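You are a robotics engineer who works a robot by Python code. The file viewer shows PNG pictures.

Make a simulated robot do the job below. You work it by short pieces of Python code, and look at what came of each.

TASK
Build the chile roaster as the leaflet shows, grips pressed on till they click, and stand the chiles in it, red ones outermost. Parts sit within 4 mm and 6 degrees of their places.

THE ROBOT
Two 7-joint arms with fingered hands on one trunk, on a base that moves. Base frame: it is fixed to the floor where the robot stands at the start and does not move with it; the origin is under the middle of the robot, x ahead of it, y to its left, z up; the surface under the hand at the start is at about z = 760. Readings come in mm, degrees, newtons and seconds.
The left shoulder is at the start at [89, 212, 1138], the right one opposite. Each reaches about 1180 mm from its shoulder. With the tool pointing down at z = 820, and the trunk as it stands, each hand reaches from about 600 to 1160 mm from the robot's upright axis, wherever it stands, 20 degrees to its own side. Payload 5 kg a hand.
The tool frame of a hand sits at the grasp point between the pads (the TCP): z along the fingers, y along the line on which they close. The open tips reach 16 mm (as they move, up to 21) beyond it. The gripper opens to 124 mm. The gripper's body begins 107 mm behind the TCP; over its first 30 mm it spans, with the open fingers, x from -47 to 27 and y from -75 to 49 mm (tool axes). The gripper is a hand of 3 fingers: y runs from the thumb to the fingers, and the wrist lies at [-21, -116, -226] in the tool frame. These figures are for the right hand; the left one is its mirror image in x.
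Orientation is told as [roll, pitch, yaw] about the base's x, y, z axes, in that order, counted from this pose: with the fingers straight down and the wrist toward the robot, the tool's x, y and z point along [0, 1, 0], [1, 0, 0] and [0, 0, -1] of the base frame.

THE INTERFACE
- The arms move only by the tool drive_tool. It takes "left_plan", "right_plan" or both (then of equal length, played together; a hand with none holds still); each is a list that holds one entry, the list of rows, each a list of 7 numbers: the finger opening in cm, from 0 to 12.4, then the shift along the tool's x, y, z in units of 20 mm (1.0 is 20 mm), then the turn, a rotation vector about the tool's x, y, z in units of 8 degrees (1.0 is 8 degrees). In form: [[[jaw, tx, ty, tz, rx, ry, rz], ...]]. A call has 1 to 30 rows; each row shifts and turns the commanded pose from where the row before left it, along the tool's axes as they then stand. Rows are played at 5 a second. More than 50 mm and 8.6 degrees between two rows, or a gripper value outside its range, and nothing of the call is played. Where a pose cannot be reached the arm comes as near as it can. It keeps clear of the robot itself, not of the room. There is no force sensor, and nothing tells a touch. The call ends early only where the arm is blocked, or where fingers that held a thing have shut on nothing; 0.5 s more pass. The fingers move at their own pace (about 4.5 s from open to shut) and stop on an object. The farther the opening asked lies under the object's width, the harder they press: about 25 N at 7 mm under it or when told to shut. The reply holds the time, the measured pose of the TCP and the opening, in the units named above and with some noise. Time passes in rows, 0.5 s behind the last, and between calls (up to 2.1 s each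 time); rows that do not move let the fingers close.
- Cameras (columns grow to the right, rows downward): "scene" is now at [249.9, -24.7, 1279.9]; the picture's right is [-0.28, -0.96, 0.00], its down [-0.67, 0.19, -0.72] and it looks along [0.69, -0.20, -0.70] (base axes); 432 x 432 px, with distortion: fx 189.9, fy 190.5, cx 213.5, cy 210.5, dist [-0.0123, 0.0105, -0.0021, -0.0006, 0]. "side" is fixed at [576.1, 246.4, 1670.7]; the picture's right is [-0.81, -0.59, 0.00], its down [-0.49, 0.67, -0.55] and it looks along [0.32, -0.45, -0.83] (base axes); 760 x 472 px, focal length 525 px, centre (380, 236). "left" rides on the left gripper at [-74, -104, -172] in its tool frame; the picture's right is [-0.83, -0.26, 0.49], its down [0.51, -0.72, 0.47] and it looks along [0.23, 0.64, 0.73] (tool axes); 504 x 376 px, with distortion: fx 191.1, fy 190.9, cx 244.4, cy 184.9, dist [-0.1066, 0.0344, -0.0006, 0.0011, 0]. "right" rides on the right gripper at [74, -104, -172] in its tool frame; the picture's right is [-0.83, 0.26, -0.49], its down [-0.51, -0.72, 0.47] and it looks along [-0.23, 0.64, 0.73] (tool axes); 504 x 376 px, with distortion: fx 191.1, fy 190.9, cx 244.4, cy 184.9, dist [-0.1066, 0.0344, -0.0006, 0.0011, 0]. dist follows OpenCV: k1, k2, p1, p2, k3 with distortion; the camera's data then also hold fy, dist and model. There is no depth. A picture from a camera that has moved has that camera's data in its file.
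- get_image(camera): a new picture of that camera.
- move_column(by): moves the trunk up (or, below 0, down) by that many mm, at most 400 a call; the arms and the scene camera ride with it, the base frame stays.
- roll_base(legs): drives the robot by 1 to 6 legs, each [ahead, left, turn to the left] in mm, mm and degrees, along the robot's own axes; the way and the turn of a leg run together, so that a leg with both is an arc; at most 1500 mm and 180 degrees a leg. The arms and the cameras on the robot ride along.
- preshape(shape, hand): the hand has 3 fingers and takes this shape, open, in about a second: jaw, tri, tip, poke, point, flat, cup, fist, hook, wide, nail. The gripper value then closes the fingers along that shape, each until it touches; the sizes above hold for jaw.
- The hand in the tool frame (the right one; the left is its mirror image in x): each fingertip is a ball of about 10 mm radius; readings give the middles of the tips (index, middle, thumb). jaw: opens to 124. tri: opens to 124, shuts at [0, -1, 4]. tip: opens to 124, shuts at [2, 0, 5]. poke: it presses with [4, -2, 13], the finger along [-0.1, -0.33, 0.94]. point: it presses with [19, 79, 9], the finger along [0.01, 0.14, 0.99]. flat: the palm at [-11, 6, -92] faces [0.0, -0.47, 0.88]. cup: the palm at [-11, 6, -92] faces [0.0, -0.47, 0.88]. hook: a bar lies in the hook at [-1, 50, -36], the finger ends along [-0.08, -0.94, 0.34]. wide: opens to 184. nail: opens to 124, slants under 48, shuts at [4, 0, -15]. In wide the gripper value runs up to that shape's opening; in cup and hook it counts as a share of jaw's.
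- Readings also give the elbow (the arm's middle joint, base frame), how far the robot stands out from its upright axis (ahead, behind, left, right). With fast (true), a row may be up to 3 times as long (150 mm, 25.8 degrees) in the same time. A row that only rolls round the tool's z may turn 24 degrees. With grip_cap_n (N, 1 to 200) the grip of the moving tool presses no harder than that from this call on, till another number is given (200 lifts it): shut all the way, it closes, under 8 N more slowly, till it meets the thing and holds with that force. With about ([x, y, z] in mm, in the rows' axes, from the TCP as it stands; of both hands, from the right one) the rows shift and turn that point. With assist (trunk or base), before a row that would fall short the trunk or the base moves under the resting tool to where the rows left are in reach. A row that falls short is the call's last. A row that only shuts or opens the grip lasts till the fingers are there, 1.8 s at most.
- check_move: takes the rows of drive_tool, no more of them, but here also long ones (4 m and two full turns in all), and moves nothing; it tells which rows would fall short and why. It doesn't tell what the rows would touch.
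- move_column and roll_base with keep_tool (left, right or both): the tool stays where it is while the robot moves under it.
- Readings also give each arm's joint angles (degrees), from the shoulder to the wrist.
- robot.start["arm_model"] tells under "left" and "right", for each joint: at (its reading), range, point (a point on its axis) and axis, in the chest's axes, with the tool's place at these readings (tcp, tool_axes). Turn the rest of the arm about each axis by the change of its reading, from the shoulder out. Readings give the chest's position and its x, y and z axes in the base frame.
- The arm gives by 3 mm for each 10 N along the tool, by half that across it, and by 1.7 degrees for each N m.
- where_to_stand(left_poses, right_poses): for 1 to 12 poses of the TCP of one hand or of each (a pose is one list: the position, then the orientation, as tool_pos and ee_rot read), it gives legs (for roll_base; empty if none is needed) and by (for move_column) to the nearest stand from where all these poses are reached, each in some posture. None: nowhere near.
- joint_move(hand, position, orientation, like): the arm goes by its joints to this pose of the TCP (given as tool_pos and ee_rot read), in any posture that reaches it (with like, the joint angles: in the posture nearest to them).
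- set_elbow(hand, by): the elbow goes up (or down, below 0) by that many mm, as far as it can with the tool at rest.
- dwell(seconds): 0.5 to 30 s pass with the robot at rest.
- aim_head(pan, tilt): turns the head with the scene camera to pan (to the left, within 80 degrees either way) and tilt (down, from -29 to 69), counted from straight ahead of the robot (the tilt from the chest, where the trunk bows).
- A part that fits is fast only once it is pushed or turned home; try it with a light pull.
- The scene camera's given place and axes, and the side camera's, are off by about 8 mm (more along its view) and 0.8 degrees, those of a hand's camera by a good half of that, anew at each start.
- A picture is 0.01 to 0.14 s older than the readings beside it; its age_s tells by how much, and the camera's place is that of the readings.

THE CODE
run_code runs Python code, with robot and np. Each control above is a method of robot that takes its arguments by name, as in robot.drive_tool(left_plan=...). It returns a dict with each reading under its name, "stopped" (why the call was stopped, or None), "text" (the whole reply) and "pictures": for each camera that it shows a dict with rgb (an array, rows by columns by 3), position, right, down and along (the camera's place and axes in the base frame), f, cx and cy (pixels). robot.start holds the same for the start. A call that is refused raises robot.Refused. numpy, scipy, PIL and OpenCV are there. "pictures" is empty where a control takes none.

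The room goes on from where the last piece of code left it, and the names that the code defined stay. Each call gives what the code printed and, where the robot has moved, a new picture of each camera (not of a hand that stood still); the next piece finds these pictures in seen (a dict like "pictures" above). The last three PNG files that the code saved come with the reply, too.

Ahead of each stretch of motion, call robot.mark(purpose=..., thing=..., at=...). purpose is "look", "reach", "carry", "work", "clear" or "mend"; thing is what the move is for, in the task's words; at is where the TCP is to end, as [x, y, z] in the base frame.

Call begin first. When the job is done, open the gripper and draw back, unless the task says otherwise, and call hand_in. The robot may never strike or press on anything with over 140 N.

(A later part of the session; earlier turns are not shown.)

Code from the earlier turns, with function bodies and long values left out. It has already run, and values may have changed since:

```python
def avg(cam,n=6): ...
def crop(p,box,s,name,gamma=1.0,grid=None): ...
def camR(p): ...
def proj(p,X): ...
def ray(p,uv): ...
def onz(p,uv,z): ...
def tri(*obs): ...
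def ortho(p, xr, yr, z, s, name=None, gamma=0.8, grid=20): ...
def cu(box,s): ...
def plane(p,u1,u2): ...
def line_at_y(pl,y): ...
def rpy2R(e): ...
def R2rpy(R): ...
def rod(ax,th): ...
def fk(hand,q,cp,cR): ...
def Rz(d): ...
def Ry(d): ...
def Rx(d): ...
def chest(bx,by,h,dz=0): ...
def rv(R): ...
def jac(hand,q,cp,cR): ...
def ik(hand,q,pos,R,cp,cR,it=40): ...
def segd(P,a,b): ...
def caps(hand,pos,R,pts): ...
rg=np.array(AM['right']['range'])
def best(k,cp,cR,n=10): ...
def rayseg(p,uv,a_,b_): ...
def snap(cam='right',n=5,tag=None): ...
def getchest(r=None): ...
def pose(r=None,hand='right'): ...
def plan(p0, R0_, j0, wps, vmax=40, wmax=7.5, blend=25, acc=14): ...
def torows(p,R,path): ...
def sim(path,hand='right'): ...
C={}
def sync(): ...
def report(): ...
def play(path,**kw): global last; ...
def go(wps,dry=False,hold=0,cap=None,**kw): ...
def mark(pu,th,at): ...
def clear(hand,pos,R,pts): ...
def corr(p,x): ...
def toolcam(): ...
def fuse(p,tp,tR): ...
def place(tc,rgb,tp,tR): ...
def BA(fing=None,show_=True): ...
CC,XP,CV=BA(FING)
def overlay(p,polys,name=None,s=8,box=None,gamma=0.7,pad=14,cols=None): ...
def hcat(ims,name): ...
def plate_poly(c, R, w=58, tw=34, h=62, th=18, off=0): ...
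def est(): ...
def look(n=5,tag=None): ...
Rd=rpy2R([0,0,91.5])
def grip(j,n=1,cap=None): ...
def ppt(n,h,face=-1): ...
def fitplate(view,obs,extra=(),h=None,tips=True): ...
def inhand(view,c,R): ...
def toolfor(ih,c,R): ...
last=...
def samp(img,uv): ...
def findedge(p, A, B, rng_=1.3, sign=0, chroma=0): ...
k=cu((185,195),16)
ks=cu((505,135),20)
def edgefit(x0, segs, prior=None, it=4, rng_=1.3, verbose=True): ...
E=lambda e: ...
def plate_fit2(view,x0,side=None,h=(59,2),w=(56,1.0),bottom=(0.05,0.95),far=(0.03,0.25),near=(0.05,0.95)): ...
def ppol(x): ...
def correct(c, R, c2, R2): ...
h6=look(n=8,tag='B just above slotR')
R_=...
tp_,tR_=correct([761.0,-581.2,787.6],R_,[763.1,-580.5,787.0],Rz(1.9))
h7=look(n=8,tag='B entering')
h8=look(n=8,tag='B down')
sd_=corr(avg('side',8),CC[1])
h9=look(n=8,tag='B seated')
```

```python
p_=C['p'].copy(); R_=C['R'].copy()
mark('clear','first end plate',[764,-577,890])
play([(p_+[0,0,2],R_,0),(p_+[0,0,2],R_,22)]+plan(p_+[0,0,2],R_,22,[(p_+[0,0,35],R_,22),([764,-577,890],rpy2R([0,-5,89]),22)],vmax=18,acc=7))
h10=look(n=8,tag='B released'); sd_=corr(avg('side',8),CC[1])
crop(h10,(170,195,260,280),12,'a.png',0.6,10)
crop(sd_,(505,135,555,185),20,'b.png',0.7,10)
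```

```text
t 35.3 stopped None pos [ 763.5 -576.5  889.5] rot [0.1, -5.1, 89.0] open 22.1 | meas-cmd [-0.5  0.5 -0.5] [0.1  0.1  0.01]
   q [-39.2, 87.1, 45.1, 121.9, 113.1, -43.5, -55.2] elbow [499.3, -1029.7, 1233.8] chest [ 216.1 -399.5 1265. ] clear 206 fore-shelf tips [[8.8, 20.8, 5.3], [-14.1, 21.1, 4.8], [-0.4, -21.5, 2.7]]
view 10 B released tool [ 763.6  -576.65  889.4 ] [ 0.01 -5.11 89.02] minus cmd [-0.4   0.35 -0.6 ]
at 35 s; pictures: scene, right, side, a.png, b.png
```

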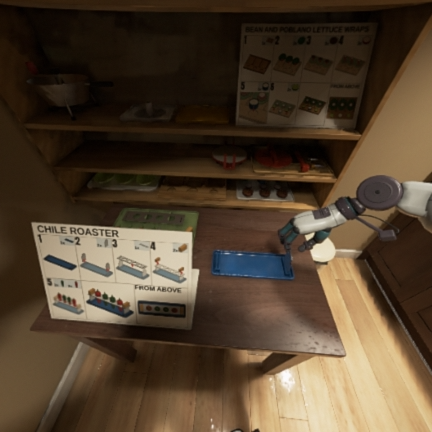

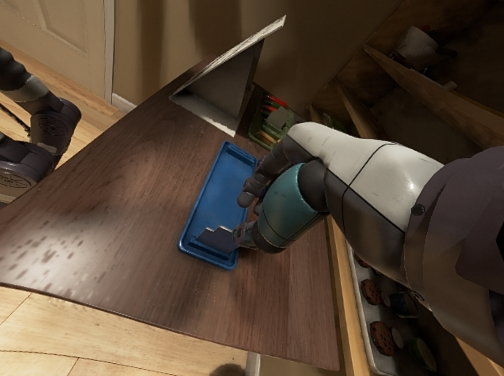

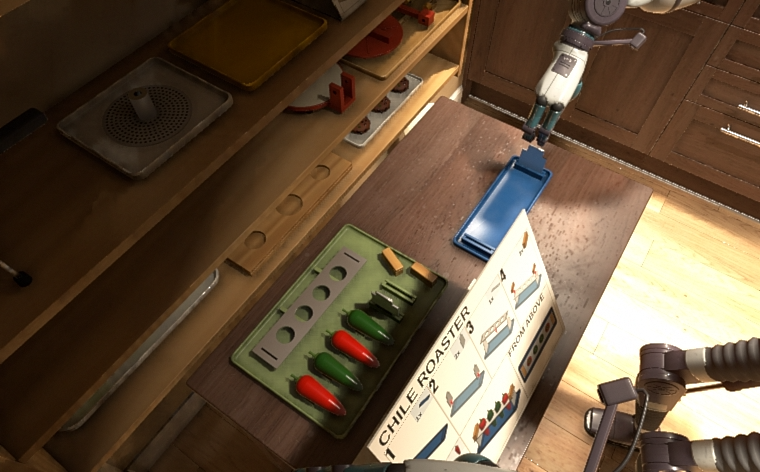

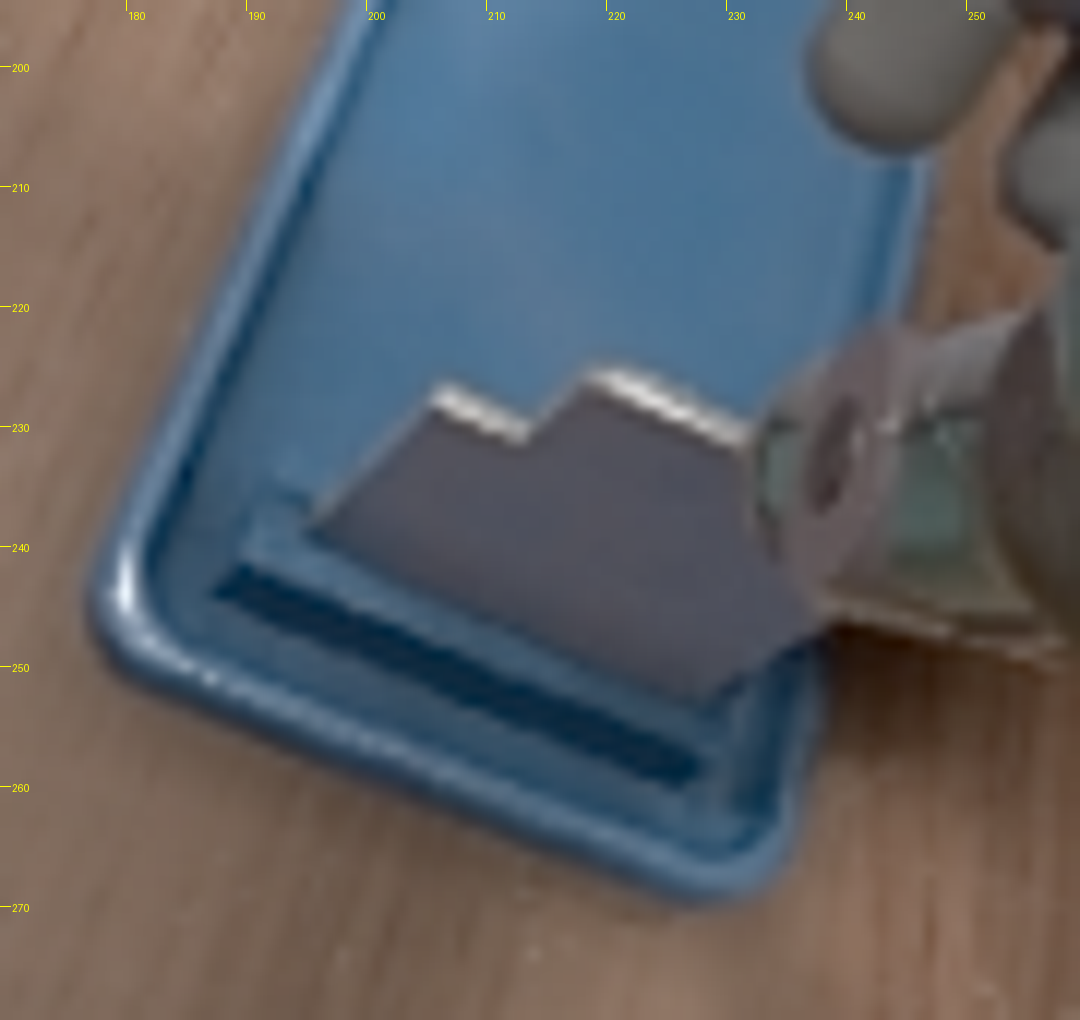

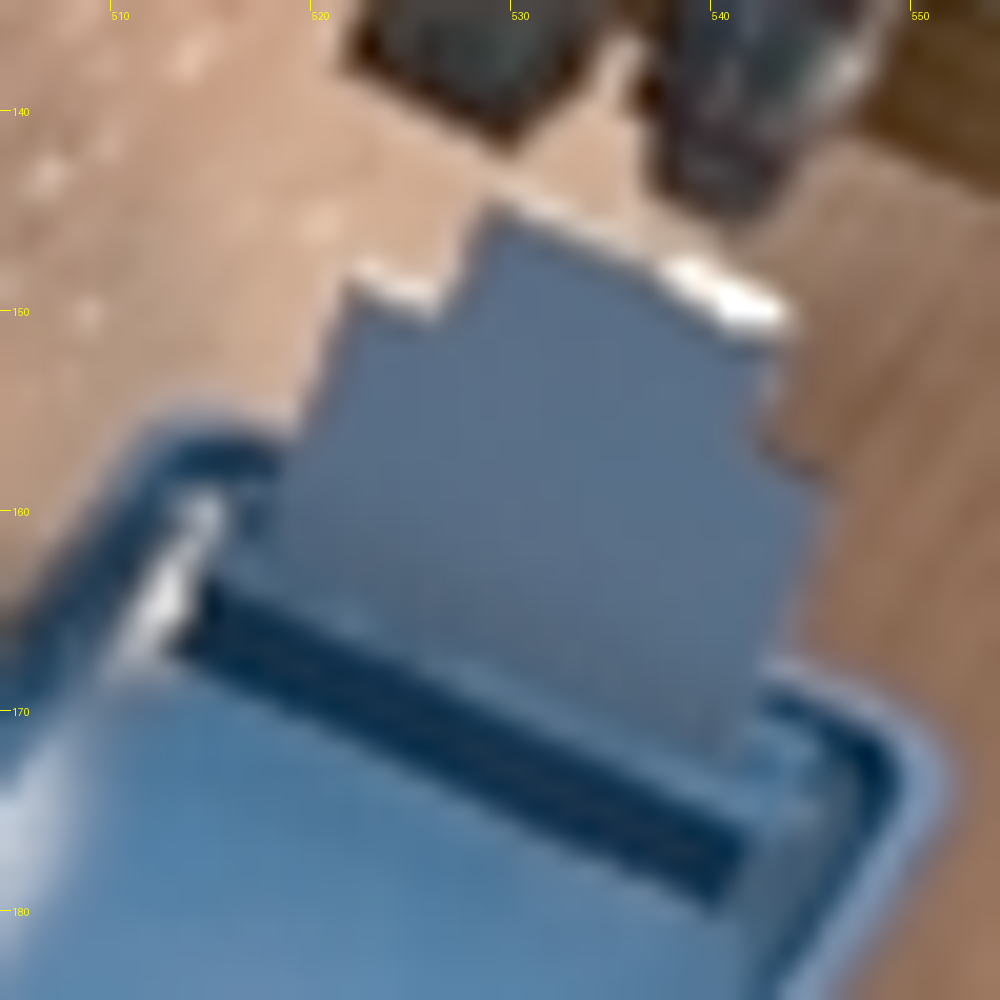

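```python
k10=cu((170,195),12)
print('B tabN',tri((h10,k10(588,372)),(sd_,ks(783,322))),'shN',tri((h10,k10(433,393)),(sd_,ks(832,482))))
cp,cR=getchest()
def selfmove(q,dz):
    q=np.array(q,float); t,TR,pts,J=jac('right',q,cp,cR); z1=pts[3][2]+dz
    for i in range(600):
        t2,TR2,pts,J=jac('right',q,cp,cR)
        if (pts[3][2]-z1)*np.sign(dz)>0: break
        n=np.linalg.svd(J)[2][-1]; z2=fk('right',q+n*0.1,cp,cR)[2][3][2]
        q=q+n*np.sign((z2-pts[3][2])*dz); q=ik('right',q,t,TR,cp,cR)[0]
    return q
def chain(q,p,R,seq):
    for nme,wps in seq:
        path=plan(p,R,0,[(np.array(w_[0],float),w_[1],0) for w_ in wps]); worst=(1e9,''); mg=1e9; em=0
        for p1,R1,j in path:
            q,e,pts=ik('right',q,p1,R1,cp,cR); worst=min(worst,clear('right',p1,R1,pts)); mg=min(mg,np.minimum(q-rg[:,0],rg[:,1]-q).min()); em=max(em,e)
        p,R=path[-1][:2]; print('  ',nme,round(worst[0]),worst[1],'mg',round(mg),'err',round(em,1),q.round(),pts[3].round())
    return q
Rr0=rpy2R([0,0,1.3])
seq=[('A',[([815,-300,895],Rd),([820,-104,885],Rd),([820,-104,830],Rd)]),('slotL',[([820,-104,875],Rd),([810,-260,875],Rd),([754,-335,865],Rd),([754,-335,830],Rd)]),
 ('rack',[([754,-335,885],Rd),([890,-200,890],rpy2R([0,0,50])),([938,-34,840],Rr0),([938,-34,785],Rr0)]),('rackP',[([938,-34,850],Rr0),([930,-440,870],Rr0),([758,-457,870],Rr0),([758,-457,832],Rr0)])]
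for dz in (-30,-60,-110):
    q=selfmove(last['right_joint angles'],dz); print(dz,q.round()); chain(q,C['p'],C['R'],seq)
```

```text
B tabN (array([ 746.83, -580.05,  846.9 ]), [array([0.9, 0.3]), array([0.4, 0.3])]) shN (array([ 735.75, -580.56,  828.54]), [array([0.9, 0.4]), array([0.5, 0.4])])
-30 [-12.  84.  20. 122. 109. -48. -53.]
   A 40 cam-leaf mg 0 err 41.1 [-66. 147.  69.  94.  91. -31.  -7.] [ 787. -649. 1231.]
   slotL 35 cam-leaf mg 0 err 35.9 [-66. 121.  65. 119.  82. -31. -11.] [ 713. -851. 1233.]
   rack 22 fing-shelf mg 0 err 304.4 [-66. 147.  71.  84.  46. -74. 106.] [ 787. -649. 1232.]
   rackP 22 fing-shelf mg 0 err 299.7 [-66. 116.  58. 138.  27. -79. 110.] [ 687. -887. 1230.]
-60 [ -3.  80.  15. 122. 106. -52. -51.]
   A 40 cam-leaf mg 0 err 41.1 [-66. 147.  69.  94.  91. -31.  -7.] [ 787. -649. 1231.]
   slotL 35 cam-leaf mg 0 err 35.9 [-66. 121.  65. 119.  82. -31. -11.] [ 713. -851. 1233.]
   rack 22 fing-shelf mg 0 err 304.4 [-66. 147.  71.  84.  46. -74. 106.] [ 787. -649. 1232.]
   rackP 22 fing-shelf mg 0 err 299.7 [-66. 116.  58. 138.  27. -79. 110.] [ 687. -887. 1230.]
-110 [  3.  73.  12. 122. 102. -59. -49.]
   A 40 cam-leaf mg 22 err 0.2 [ 69.  23. -48.  94.  60. -73. -21.] [ 676. -614.  945.]
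   slotL 35 cam-leaf mg 23 err 0.1 [ 51.  49. -37. 119.  70. -70. -23.] [ 598. -846.  969.]
   rack 0 fore-leaf mg 22 err 0.1 [ 70.   3. -47.  74.   0. -88.  63.] [ 639. -454.  932.]
   rackP -3 fore-leaf mg 5 err 0.1 [ 31.  47. -25. 138.  13. -97.  64.] [ 499. -877.  921.]
at 35 s; pictures: none, as the robot has not moved
```

```python
mark('reach','second end plate',[820,-104,880])
last=robot.set_elbow(hand='right',by=-100); report()
w=[([812,-300,895],Rd,22),([820,-104,878],Rd,22)]
path=go(w,dry=True)
crop(sd_,(355,270,425,335),14,'a.png',0.6,10)
```

```text
t 37.8 stopped None pos [ 763.1 -577.2  891.1] rot [0.0, -5.1, 89.0] open 22.1 | meas-cmd [-0.9 -0.2  1.1] [ 0.1 -0.   0. ]
   q [2.3, 74.6, 12.6, 121.8, 102.6, -57.1, -49.6] elbow [465.7, -1024.0, 1132.0] chest [ 216.2 -399.5 1264.9] clear 205 fore-shelf tips [[8.8, 20.8, 5.3], [-14.1, 21.1, 4.8], [-0.4, -21.5, 2.7]]
sim rows 15 clear 39 cam-leaf margin 22 err 0.2 q [ 72.  23. -47.  97.  62. -76. -18.] elbow [ 691. -610.  963.]
every row is in reach
right fingertips at the last pose, as now bent (base frame): [[809.0, -84.0, 873.0], [833.0, -82.0, 873.0], [820.0, -126.0, 875.0]]
at 38 s; pictures: scene, side, a.png
```

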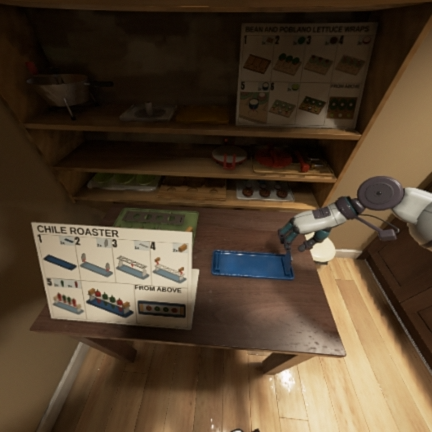

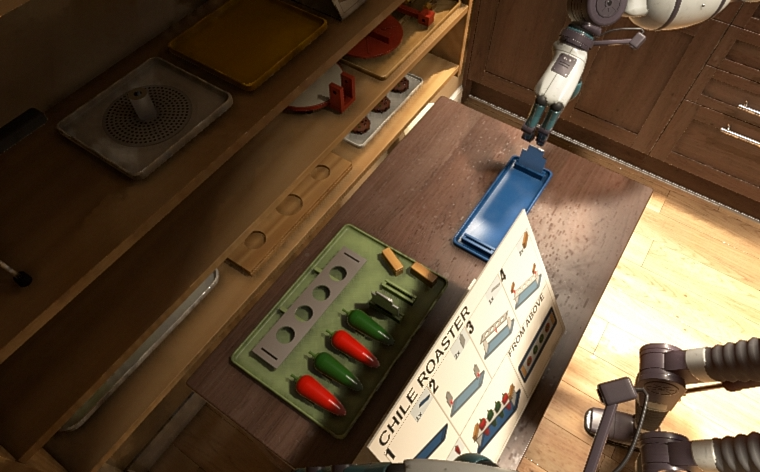

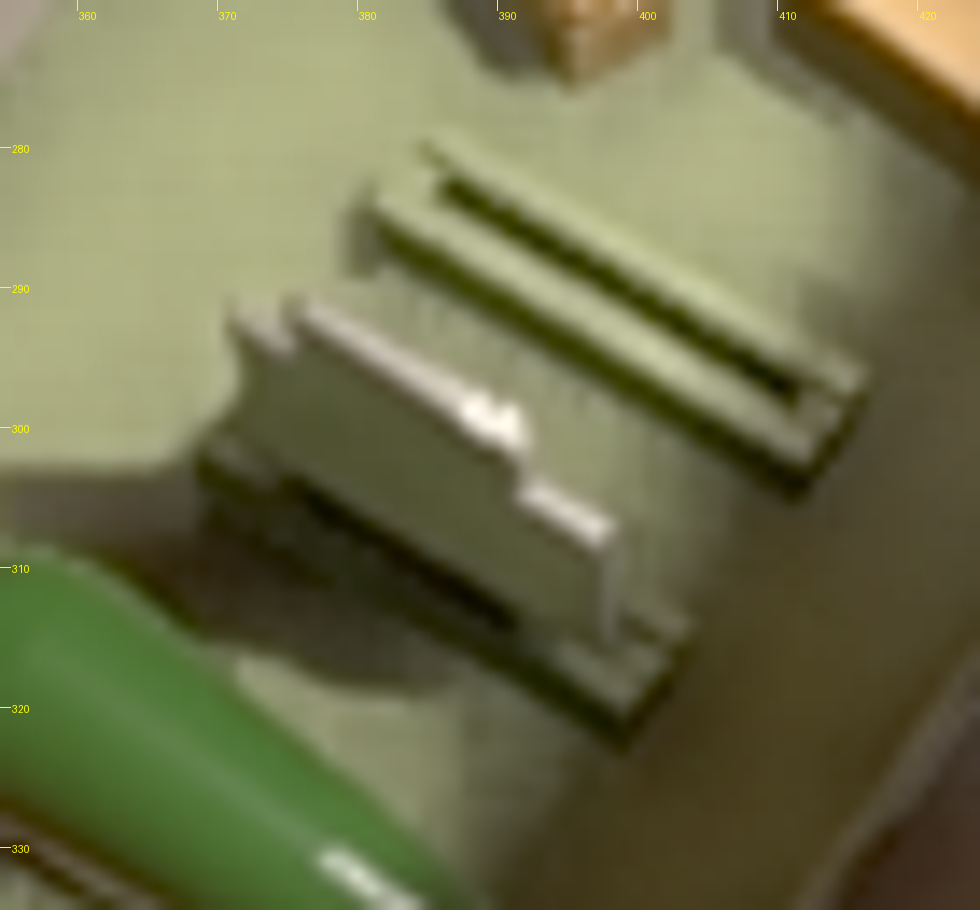

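```python
print(onz(sd_,(392.6,301.4),846),onz(sd_,(375.8,291.8),846))
Rp=rpy2R([0,-6,91.5]); g_=np.array([819.8,-104.0,819])-Rp@[0,-2.6,4.2]; print(g_)
w=[([812,-300,895],Rp,22),(g_+[0,0,62],Rp,22),(g_+[0,0,42],Rp,22)]
path=plan(C['p'],C['R'],C['j'],w,acc=10,blend=15)+plan(w[-1][0],Rp,22,[(g_,Rp,22)],vmax=12,acc=7); assert sim(path)>25
mark('reach','second end plate',g_)
play(path)
h11=look(tag='at A open')
crop(h11,(185,175,270,255),12,'a.png',0.6,10)
```

```text
[801.92 -99.53 846.  ] [836.89 -97.23 846.  ]
[ 819.74 -101.85  823.45]
sim rows 22 clear 37 cam-leaf margin 22 err 0.2 q [ 66.  24. -46.  95.  62. -67. -24.] elbow [ 662. -630.  931.]
t 42.6 stopped None pos [ 818.4 -101.3  823.8] rot [-0.2, -6.0, 91.8] open 22.1 | meas-cmd [-1.34  0.55  0.35] [ 0.01 -0.2   0.28]
   q [65.1, 22.6, -44.0, 95.3, 61.1, -68.8, -25.2] elbow [657.8, -622.3, 921.3] chest [ 216.7 -398.7 1264.3] clear 52 cam-leaf tips [[8.8, 20.8, 5.3], [-14.1, 21.1, 4.8], [-0.4, -21.5, 2.7]]
view 11 at A open tool [ 818.39 -100.88  823.48] [-0.2  -6.06 91.84] minus cmd [-1.35  0.97  0.03]
at 43 s; pictures: scene, right, side, a.png
```

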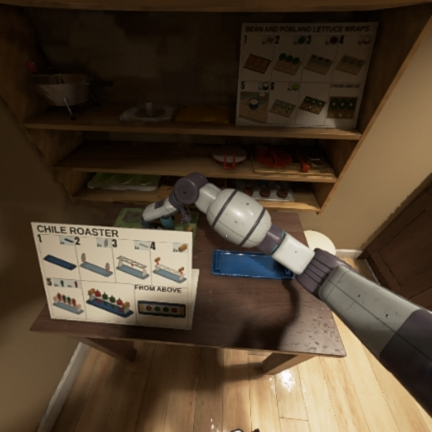

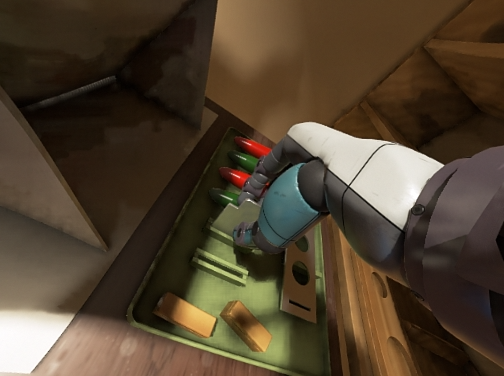

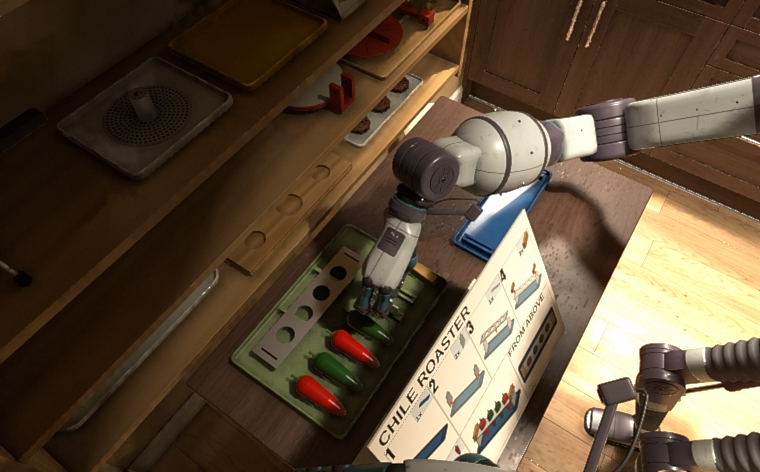

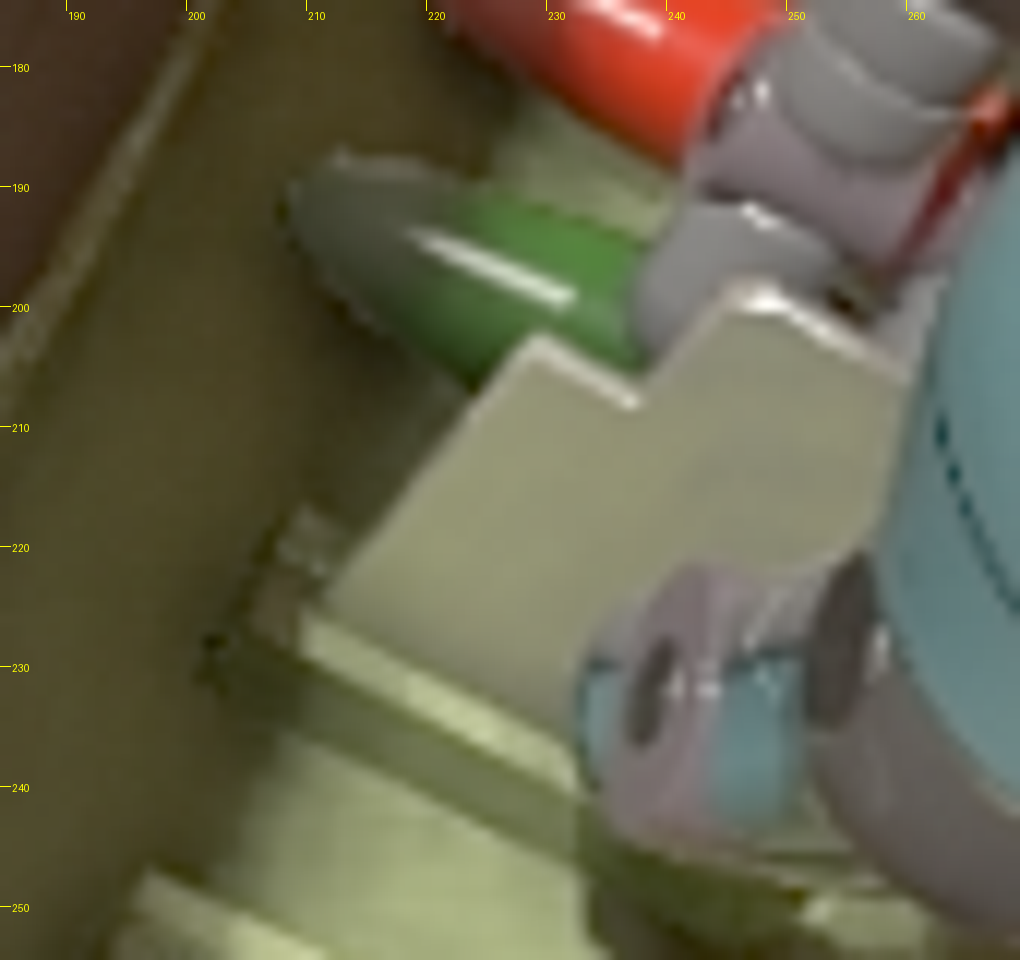

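```python
ROA=np.array([[758+dx-0.034*(y+457),y,z] for y in np.linspace(-590,-325,15) for dx,z in((-28,850),(28,850),(0,850))])
_clear0=clear
def clear(hand,pos,R,pts):
    out=[_clear0(hand,pos,R,pts)]
    for nme,a_,b_,r_ in caps(hand,pos,R,pts):
        if nme in('upper','fore','cam','wrist'): out.append((segd(ROA,a_,b_)-r_,nme+'-roaster'))
    return min(out)
grip(0,2,cap=10)
h12=look(tag='A gripped')
t_=np.array([754,-335.8,794+50.5])-Rp@[0,-2.6,4.2]
w=[(g_+[0,0,22],Rp,0),(g_+[0,0,50],Rp,0),([812,-255,872],Rp,0),(t_+[0,0,15],Rp,0),(t_,Rp,0)]
path=plan(C['p'],C['R'],0,w[:1],vmax=8,acc=6)[:-1]; path+=plan(path[-1][0],Rp,0,w[1:],vmax=32,acc=10,blend=20); assert sim(path)>25
mark('carry','second end plate',t_)
play(path)
h13=look(n=8,tag='A above slotL'); sd_=corr(avg('side',8),CC[1])
crop(h13,(185,190,260,260),16,'a.png',0.6,10)
crop(sd_,(450,205,505,260),18,'b.png',0.7,10)
crop(h12,(185,190,260,260),10,'c.png',0.6,10)
```

```text
t 44.4 stopped None pos [ 818.5 -101.5  823.5] rot [-0.2, -6.0, 91.7] open 0.0 | meas-cmd [-1.24  0.35  0.05] [ 0.01 -0.2   0.18]
   q [65.1, 22.6, -44.0, 95.3, 61.1, -68.8, -25.2] elbow [653.5, -623.8, 921.7] chest [ 216.6 -398.7 1264.3] clear 40 fore-roaster tips [[8.7, 5.6, 4.7], [-14.8, 8.3, 5.3], [-0.4, -11.8, 3.3]]
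view 12 A gripped tool [ 818.52 -101.07  823.18] [-0.2  -6.07 91.77] minus cmd [-1.22  0.78 -0.26]
sim rows 16 clear 35 cam-leaf margin 23 err 0.3 q [ 47.  48. -31. 121.  73. -67. -26.] elbow [ 579. -854.  958.]
t 48.0 stopped None pos [ 753.9 -334.6  848.8] rot [-0.1, -5.8, 91.5] open 0.0 | meas-cmd [-0.04 -0.95 -0.15] [-0.2  -0.1  -0.01]
   q [47.4, 48.5, -30.9, 120.5, 73.2, -67.2, -26.3] elbow [579.2, -852.3, 958.7] chest [ 216.9 -398.6 1264.2] clear 88 palm-leaf tips [[8.7, 5.6, 4.7], [-14.8, 8.3, 5.3], [-0.4, -11.8, 3.3]]
view 13 A above slotL tool [ 753.93 -334.63  847.89] [-0.04 -5.84 91.54] minus cmd [-0.01 -0.97 -1.06]
at 48 s; pictures: scene, right, side, a.png, b.png, c.png
```

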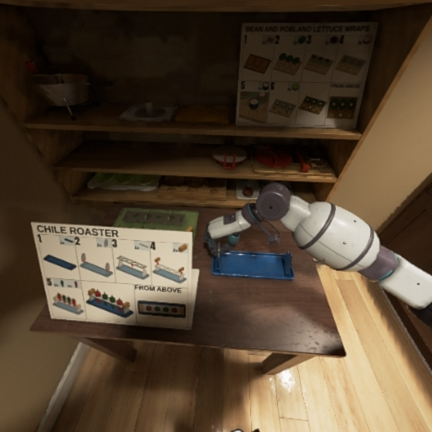

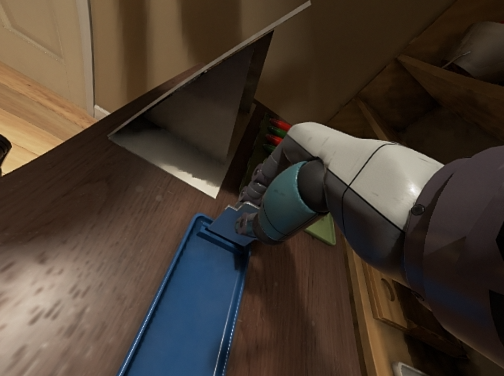

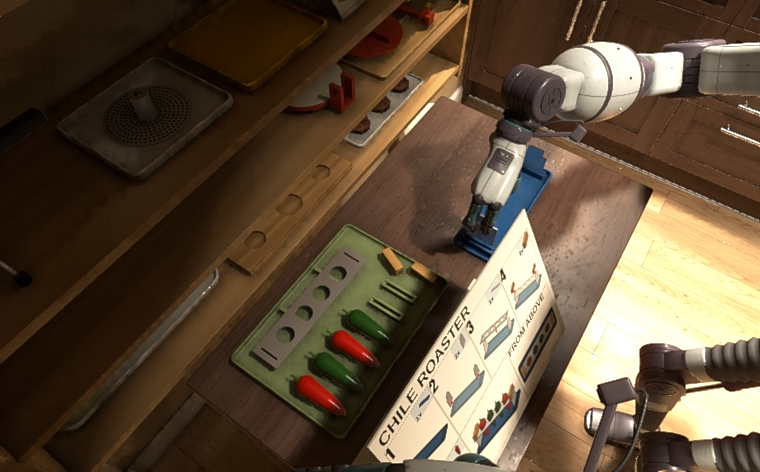

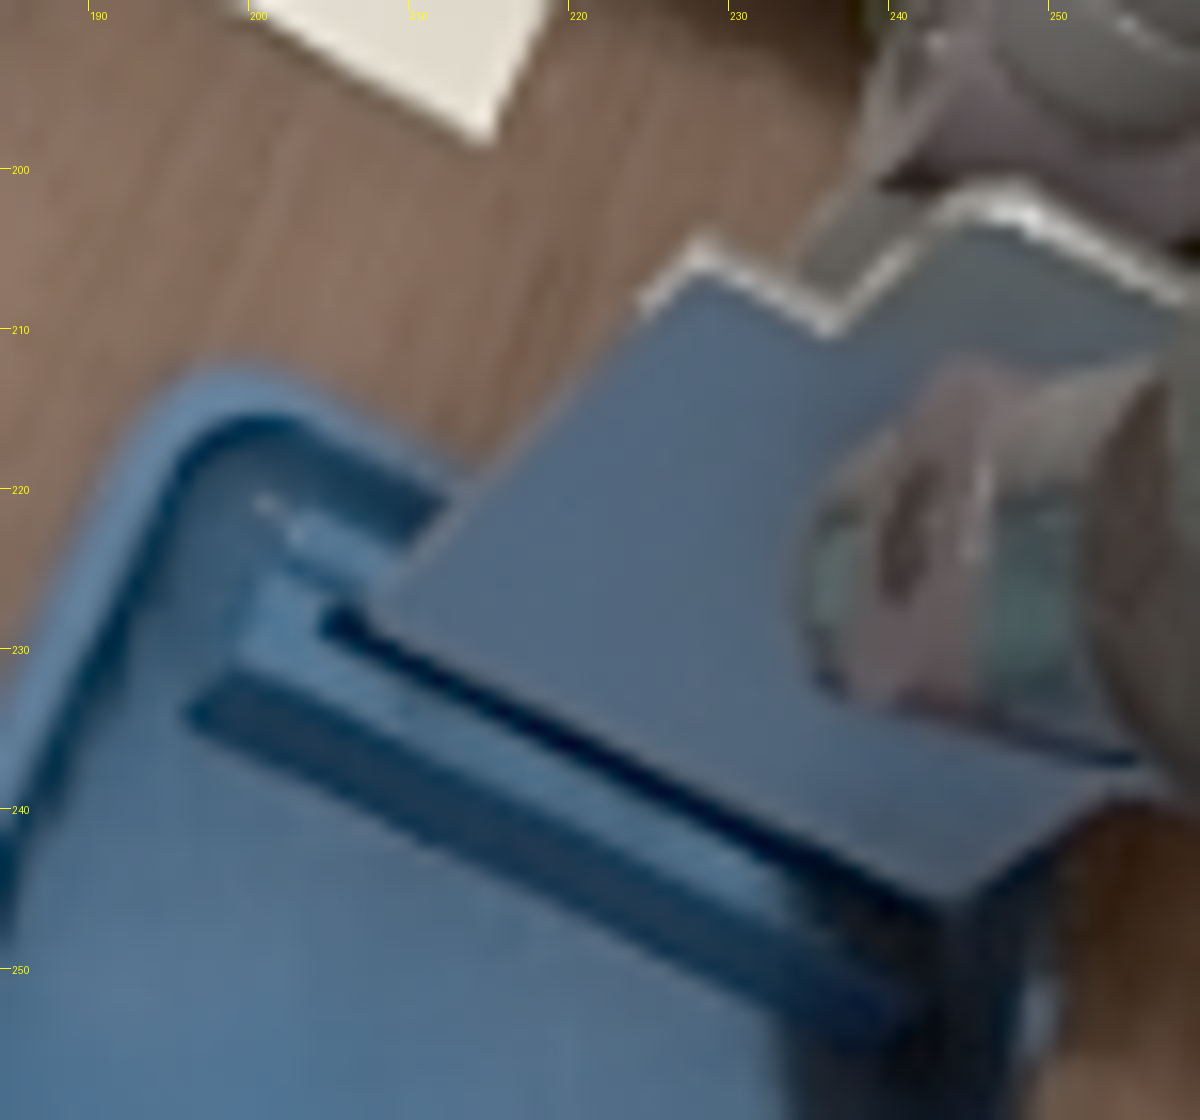

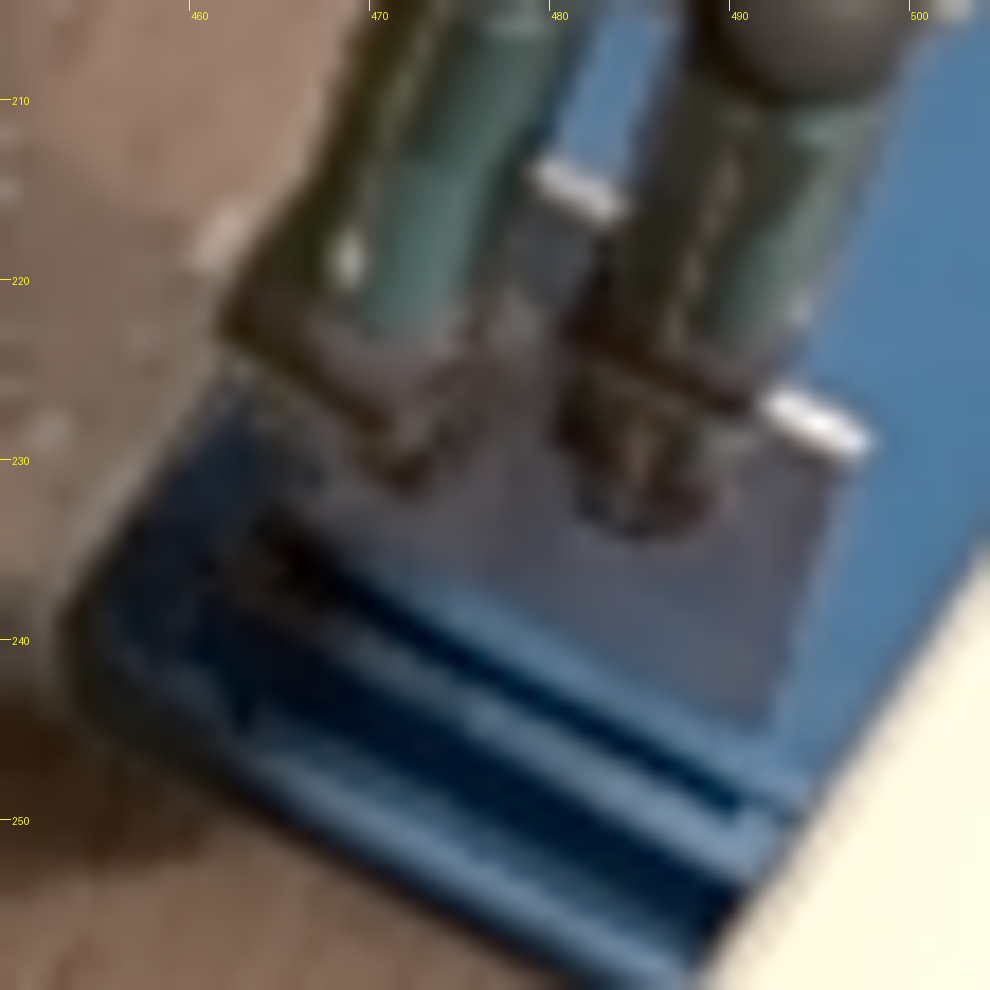

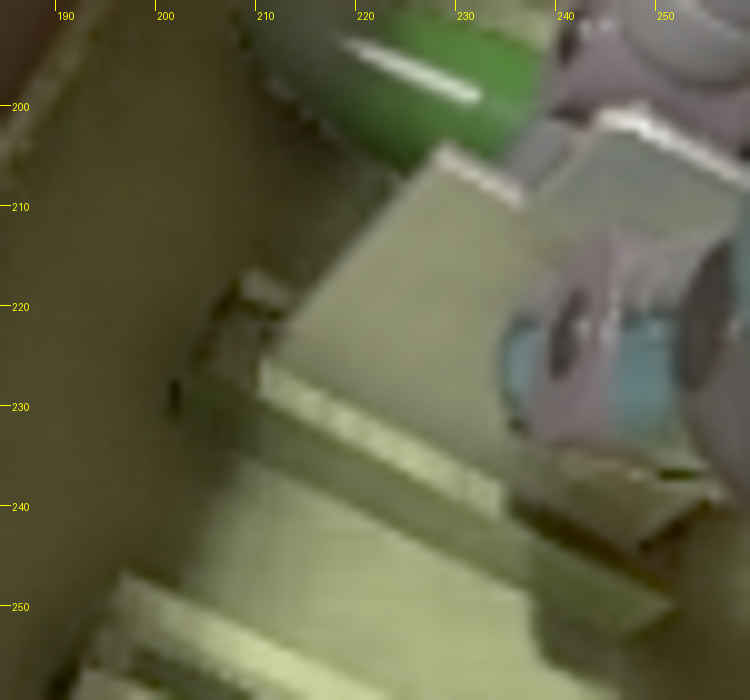

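```python
k=cu((185,190),16); ks=cu((450,205),18)
c_,R_,hh=fitplate(h13,dict(bN=k(357,618),bF=k(947,912),sN=k(688,260),iN=k(828,340),tN=k(965,195)),extra=[(sd_,'sN',0,ks(866,447),0.7),(sd_,'bN',1,ks(762,742),0.7),(sd_,'bF',1,ks(280,500),1.0)],h=59)
hcat([ortho(p,(705,800),(-355,-315),z,9,gamma=0.6,grid=10) for p,z in ((h13,784),(h13,(c_+R_@[0,0,-59])[2]),(sd_,784),(sd_,(c_+R_@[0,0,-59])[2]))],'c.png')
```

```text
plate [ 754.03 -336.66  851.86   -3.65   -0.53    2.76   59.  ] 
 sd [0.24 0.44 0.55 0.39 0.27 0.57 0.05] 
 res [ 1.   1.7 -0.9 -1.5  0.6  0.   0.4 -1.3 -0.6  0.9 -0.1  1.   0.4  0.1  2.1  0.3 -3.2  0.9 -0. ] tipd [ 8.76 11.03 -8.82]
 bottom [ 754.75 -340.38  792.98] in tool: shoulder [-0.04 -1.62 -4.16] bottom [ -0.62 -11.33  54.03]
at 48 s; pictures: c.png
```

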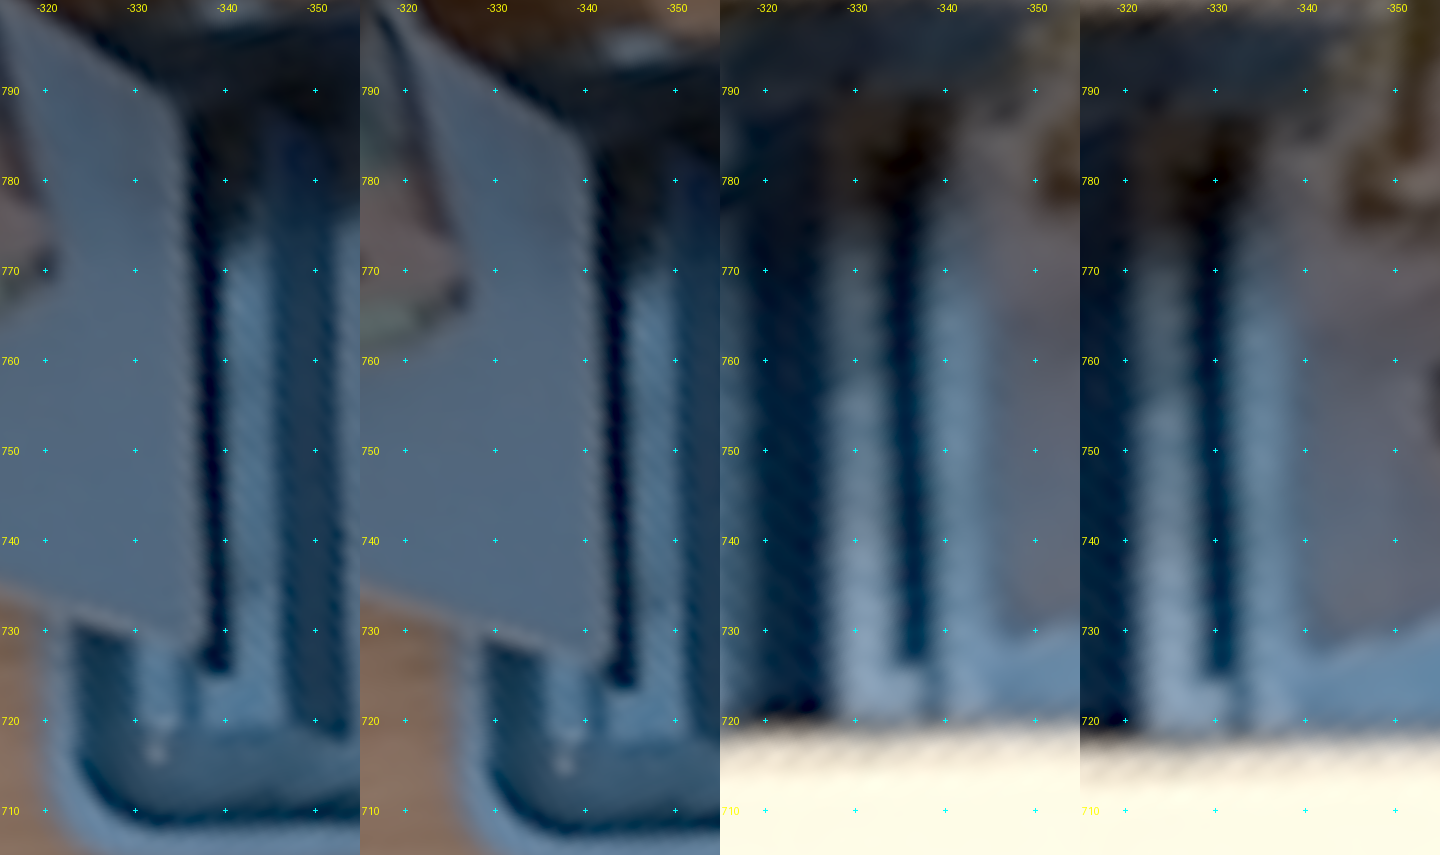

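```python
bot=c_+R_@[0,0,-59]
tp_,tR_=correct(bot,E([-3.3,-0.4,2.7]),bot+[-0.2,4.1,-8],Rz(1.9)); print(tp_,R2rpy(tR_))
mark('carry','second end plate',tp_)
go([(tp_,tR_,0)],vmax=8,wmax=3,acc=8)
h14=look(n=8,tag='A just above'); sd_=corr(avg('side',8),CC[1])
crop(h14,(185,190,260,260),14,'a.png',0.6,10)
hcat([ortho(p,(705,800),(-355,-315),z,10,gamma=0.6,grid=10) for p,z in ((h14,784),(sd_,784))],'c.png')
```

```text
[ 754.34 -332.76  841.25] [ 0.47 -9.29 90.65]
t 48.7 stopped None pos [ 753.6 -333.2  841.5] rot [0.4, -9.0, 90.6] open 0.0 | meas-cmd [-0.74 -0.44  0.25] [-0.29 -0.08 -0.06]
   q [44.6, 48.8, -29.4, 120.1, 74.5, -63.4, -28.2] elbow [569.2, -862.1, 951.5] chest [ 216.7 -398.9 1264.3] clear 93 palm-leaf tips [[8.7, 5.6, 4.7], [-14.8, 8.3, 5.3], [-0.4, -11.8, 3.3]]
view 14 A just above tool [ 753.52 -333.2   841.24] [ 0.38 -9.1  90.63] minus cmd [-0.82 -0.43 -0.01]
at 49 s; pictures: scene, right, side, a.png, c.png
```

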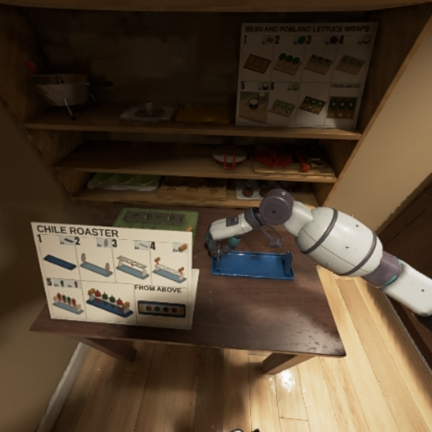

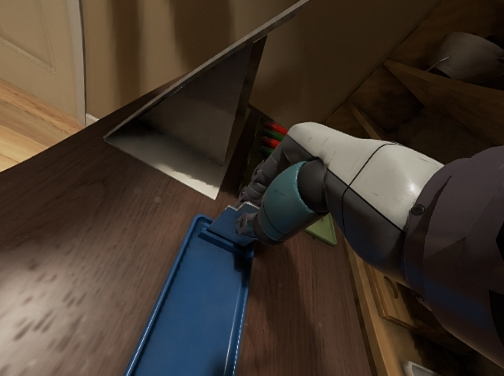

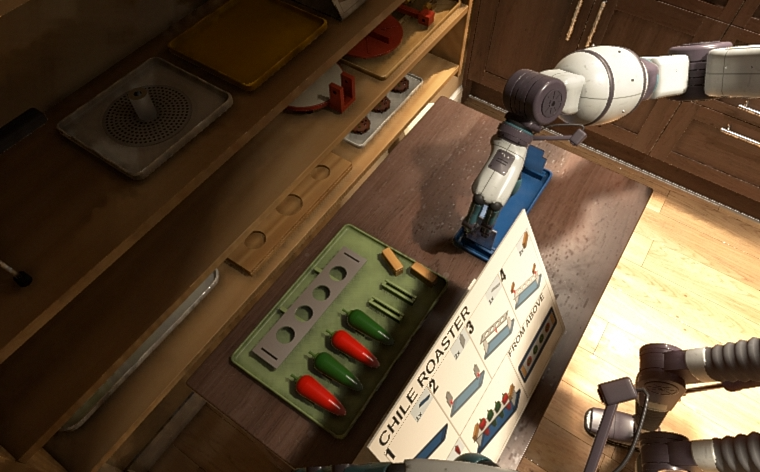

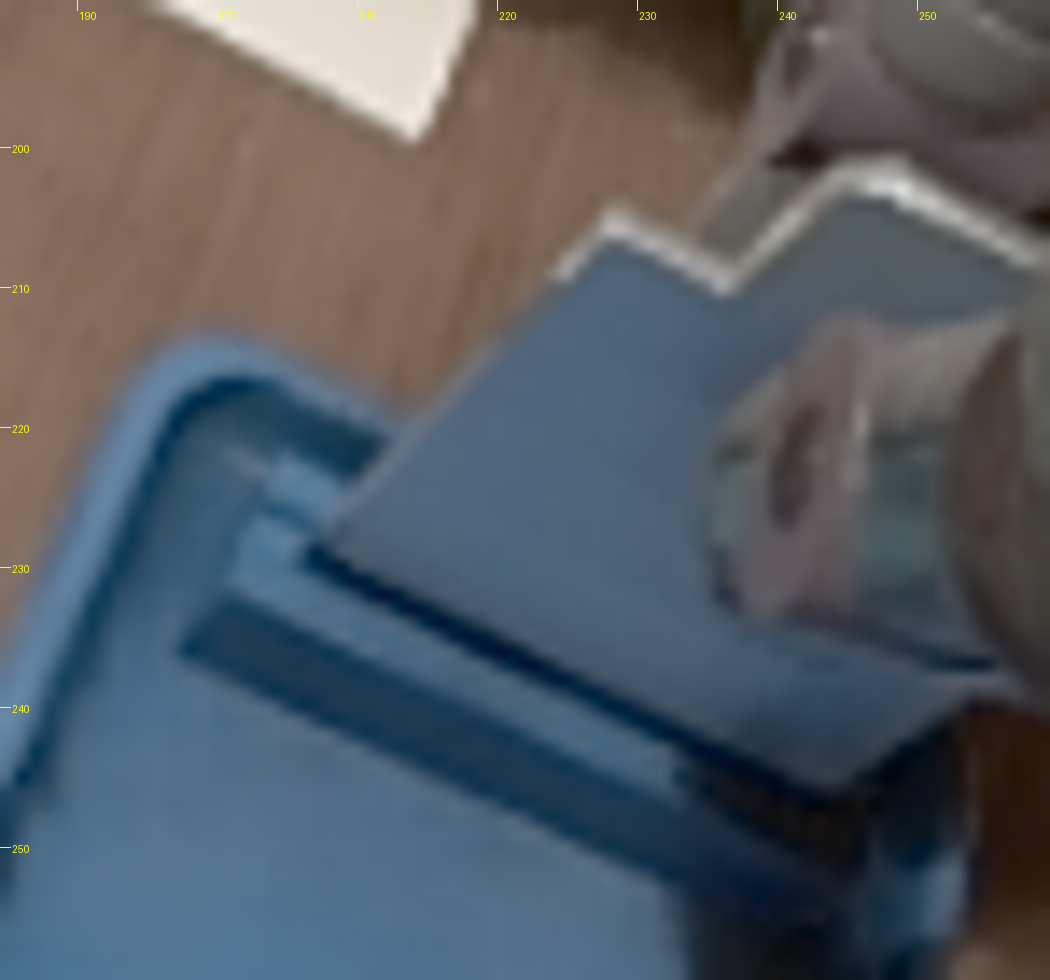

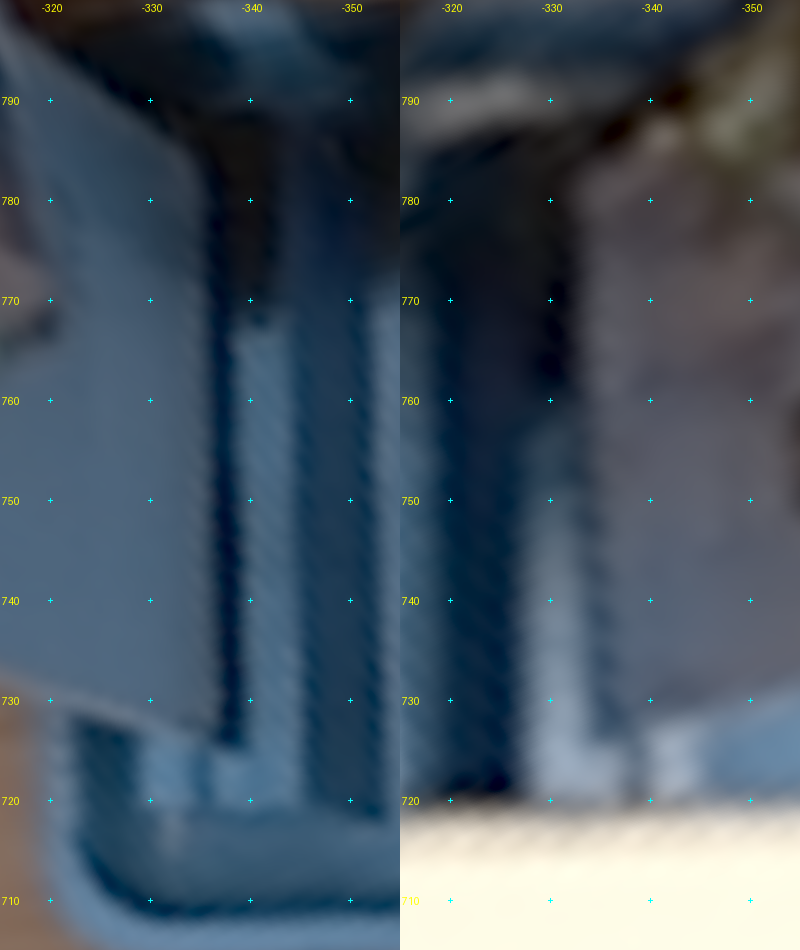

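```python
p_=C['p']+[0,-0.4,0]; R_=C['R']
mark('carry','second end plate',p_-[0,0,19])
play([(p_-[0,0,d],R_,0) for d in (0.5,2.5,4.5,7)])
assert pose()[0][2]-C['p'][2]<1.6
play([(p_-[0,0,d],R_,0) for d in (10,13,16,18,19)])
h15=look(n=8,tag='A seated'); sd_=corr(avg('side',8),CC[1])
crop(h15,(185,190,260,260),14,'a.png',0.6,10)
```

```text
t 50.0 stopped None pos [ 753.5 -333.9  833.6] rot [0.4, -8.9, 90.6] open 0.0 | meas-cmd [-0.84 -0.74 -0.65] [-0.39 -0.08 -0.06]
   q [44.2, 48.6, -29.6, 119.6, 74.3, -62.9, -28.8] elbow [567.4, -863.5, 951.2] chest [ 216.8 -398.6 1264.3] clear 91 wrist-roaster tips [[8.7, 5.6, 4.7], [-14.8, 8.3, 5.3], [-0.4, -11.8, 3.3]]
t 51.2 stopped None pos [ 753.4 -333.7  824.5] rot [0.4, -9.1, 90.6] open 0.0 | meas-cmd [-0.94 -0.54  2.25] [-0.19 -0.08 -0.06]
   q [43.5, 48.4, -29.9, 119.0, 73.9, -62.1, -29.6] elbow [559.5, -861.0, 951.2] chest [ 216.5 -398.7 1264.3] clear 82 wrist-roaster tips [[8.7, 5.6, 4.7], [-14.8, 8.3, 5.3], [-0.4, -11.8, 3.3]]
view 15 A seated tool [ 753.32 -333.09  823.34] [ 0.35 -9.09 90.58] minus cmd [-1.02  0.07  1.1 ]
at 51 s; pictures: scene, right, side, a.png
```

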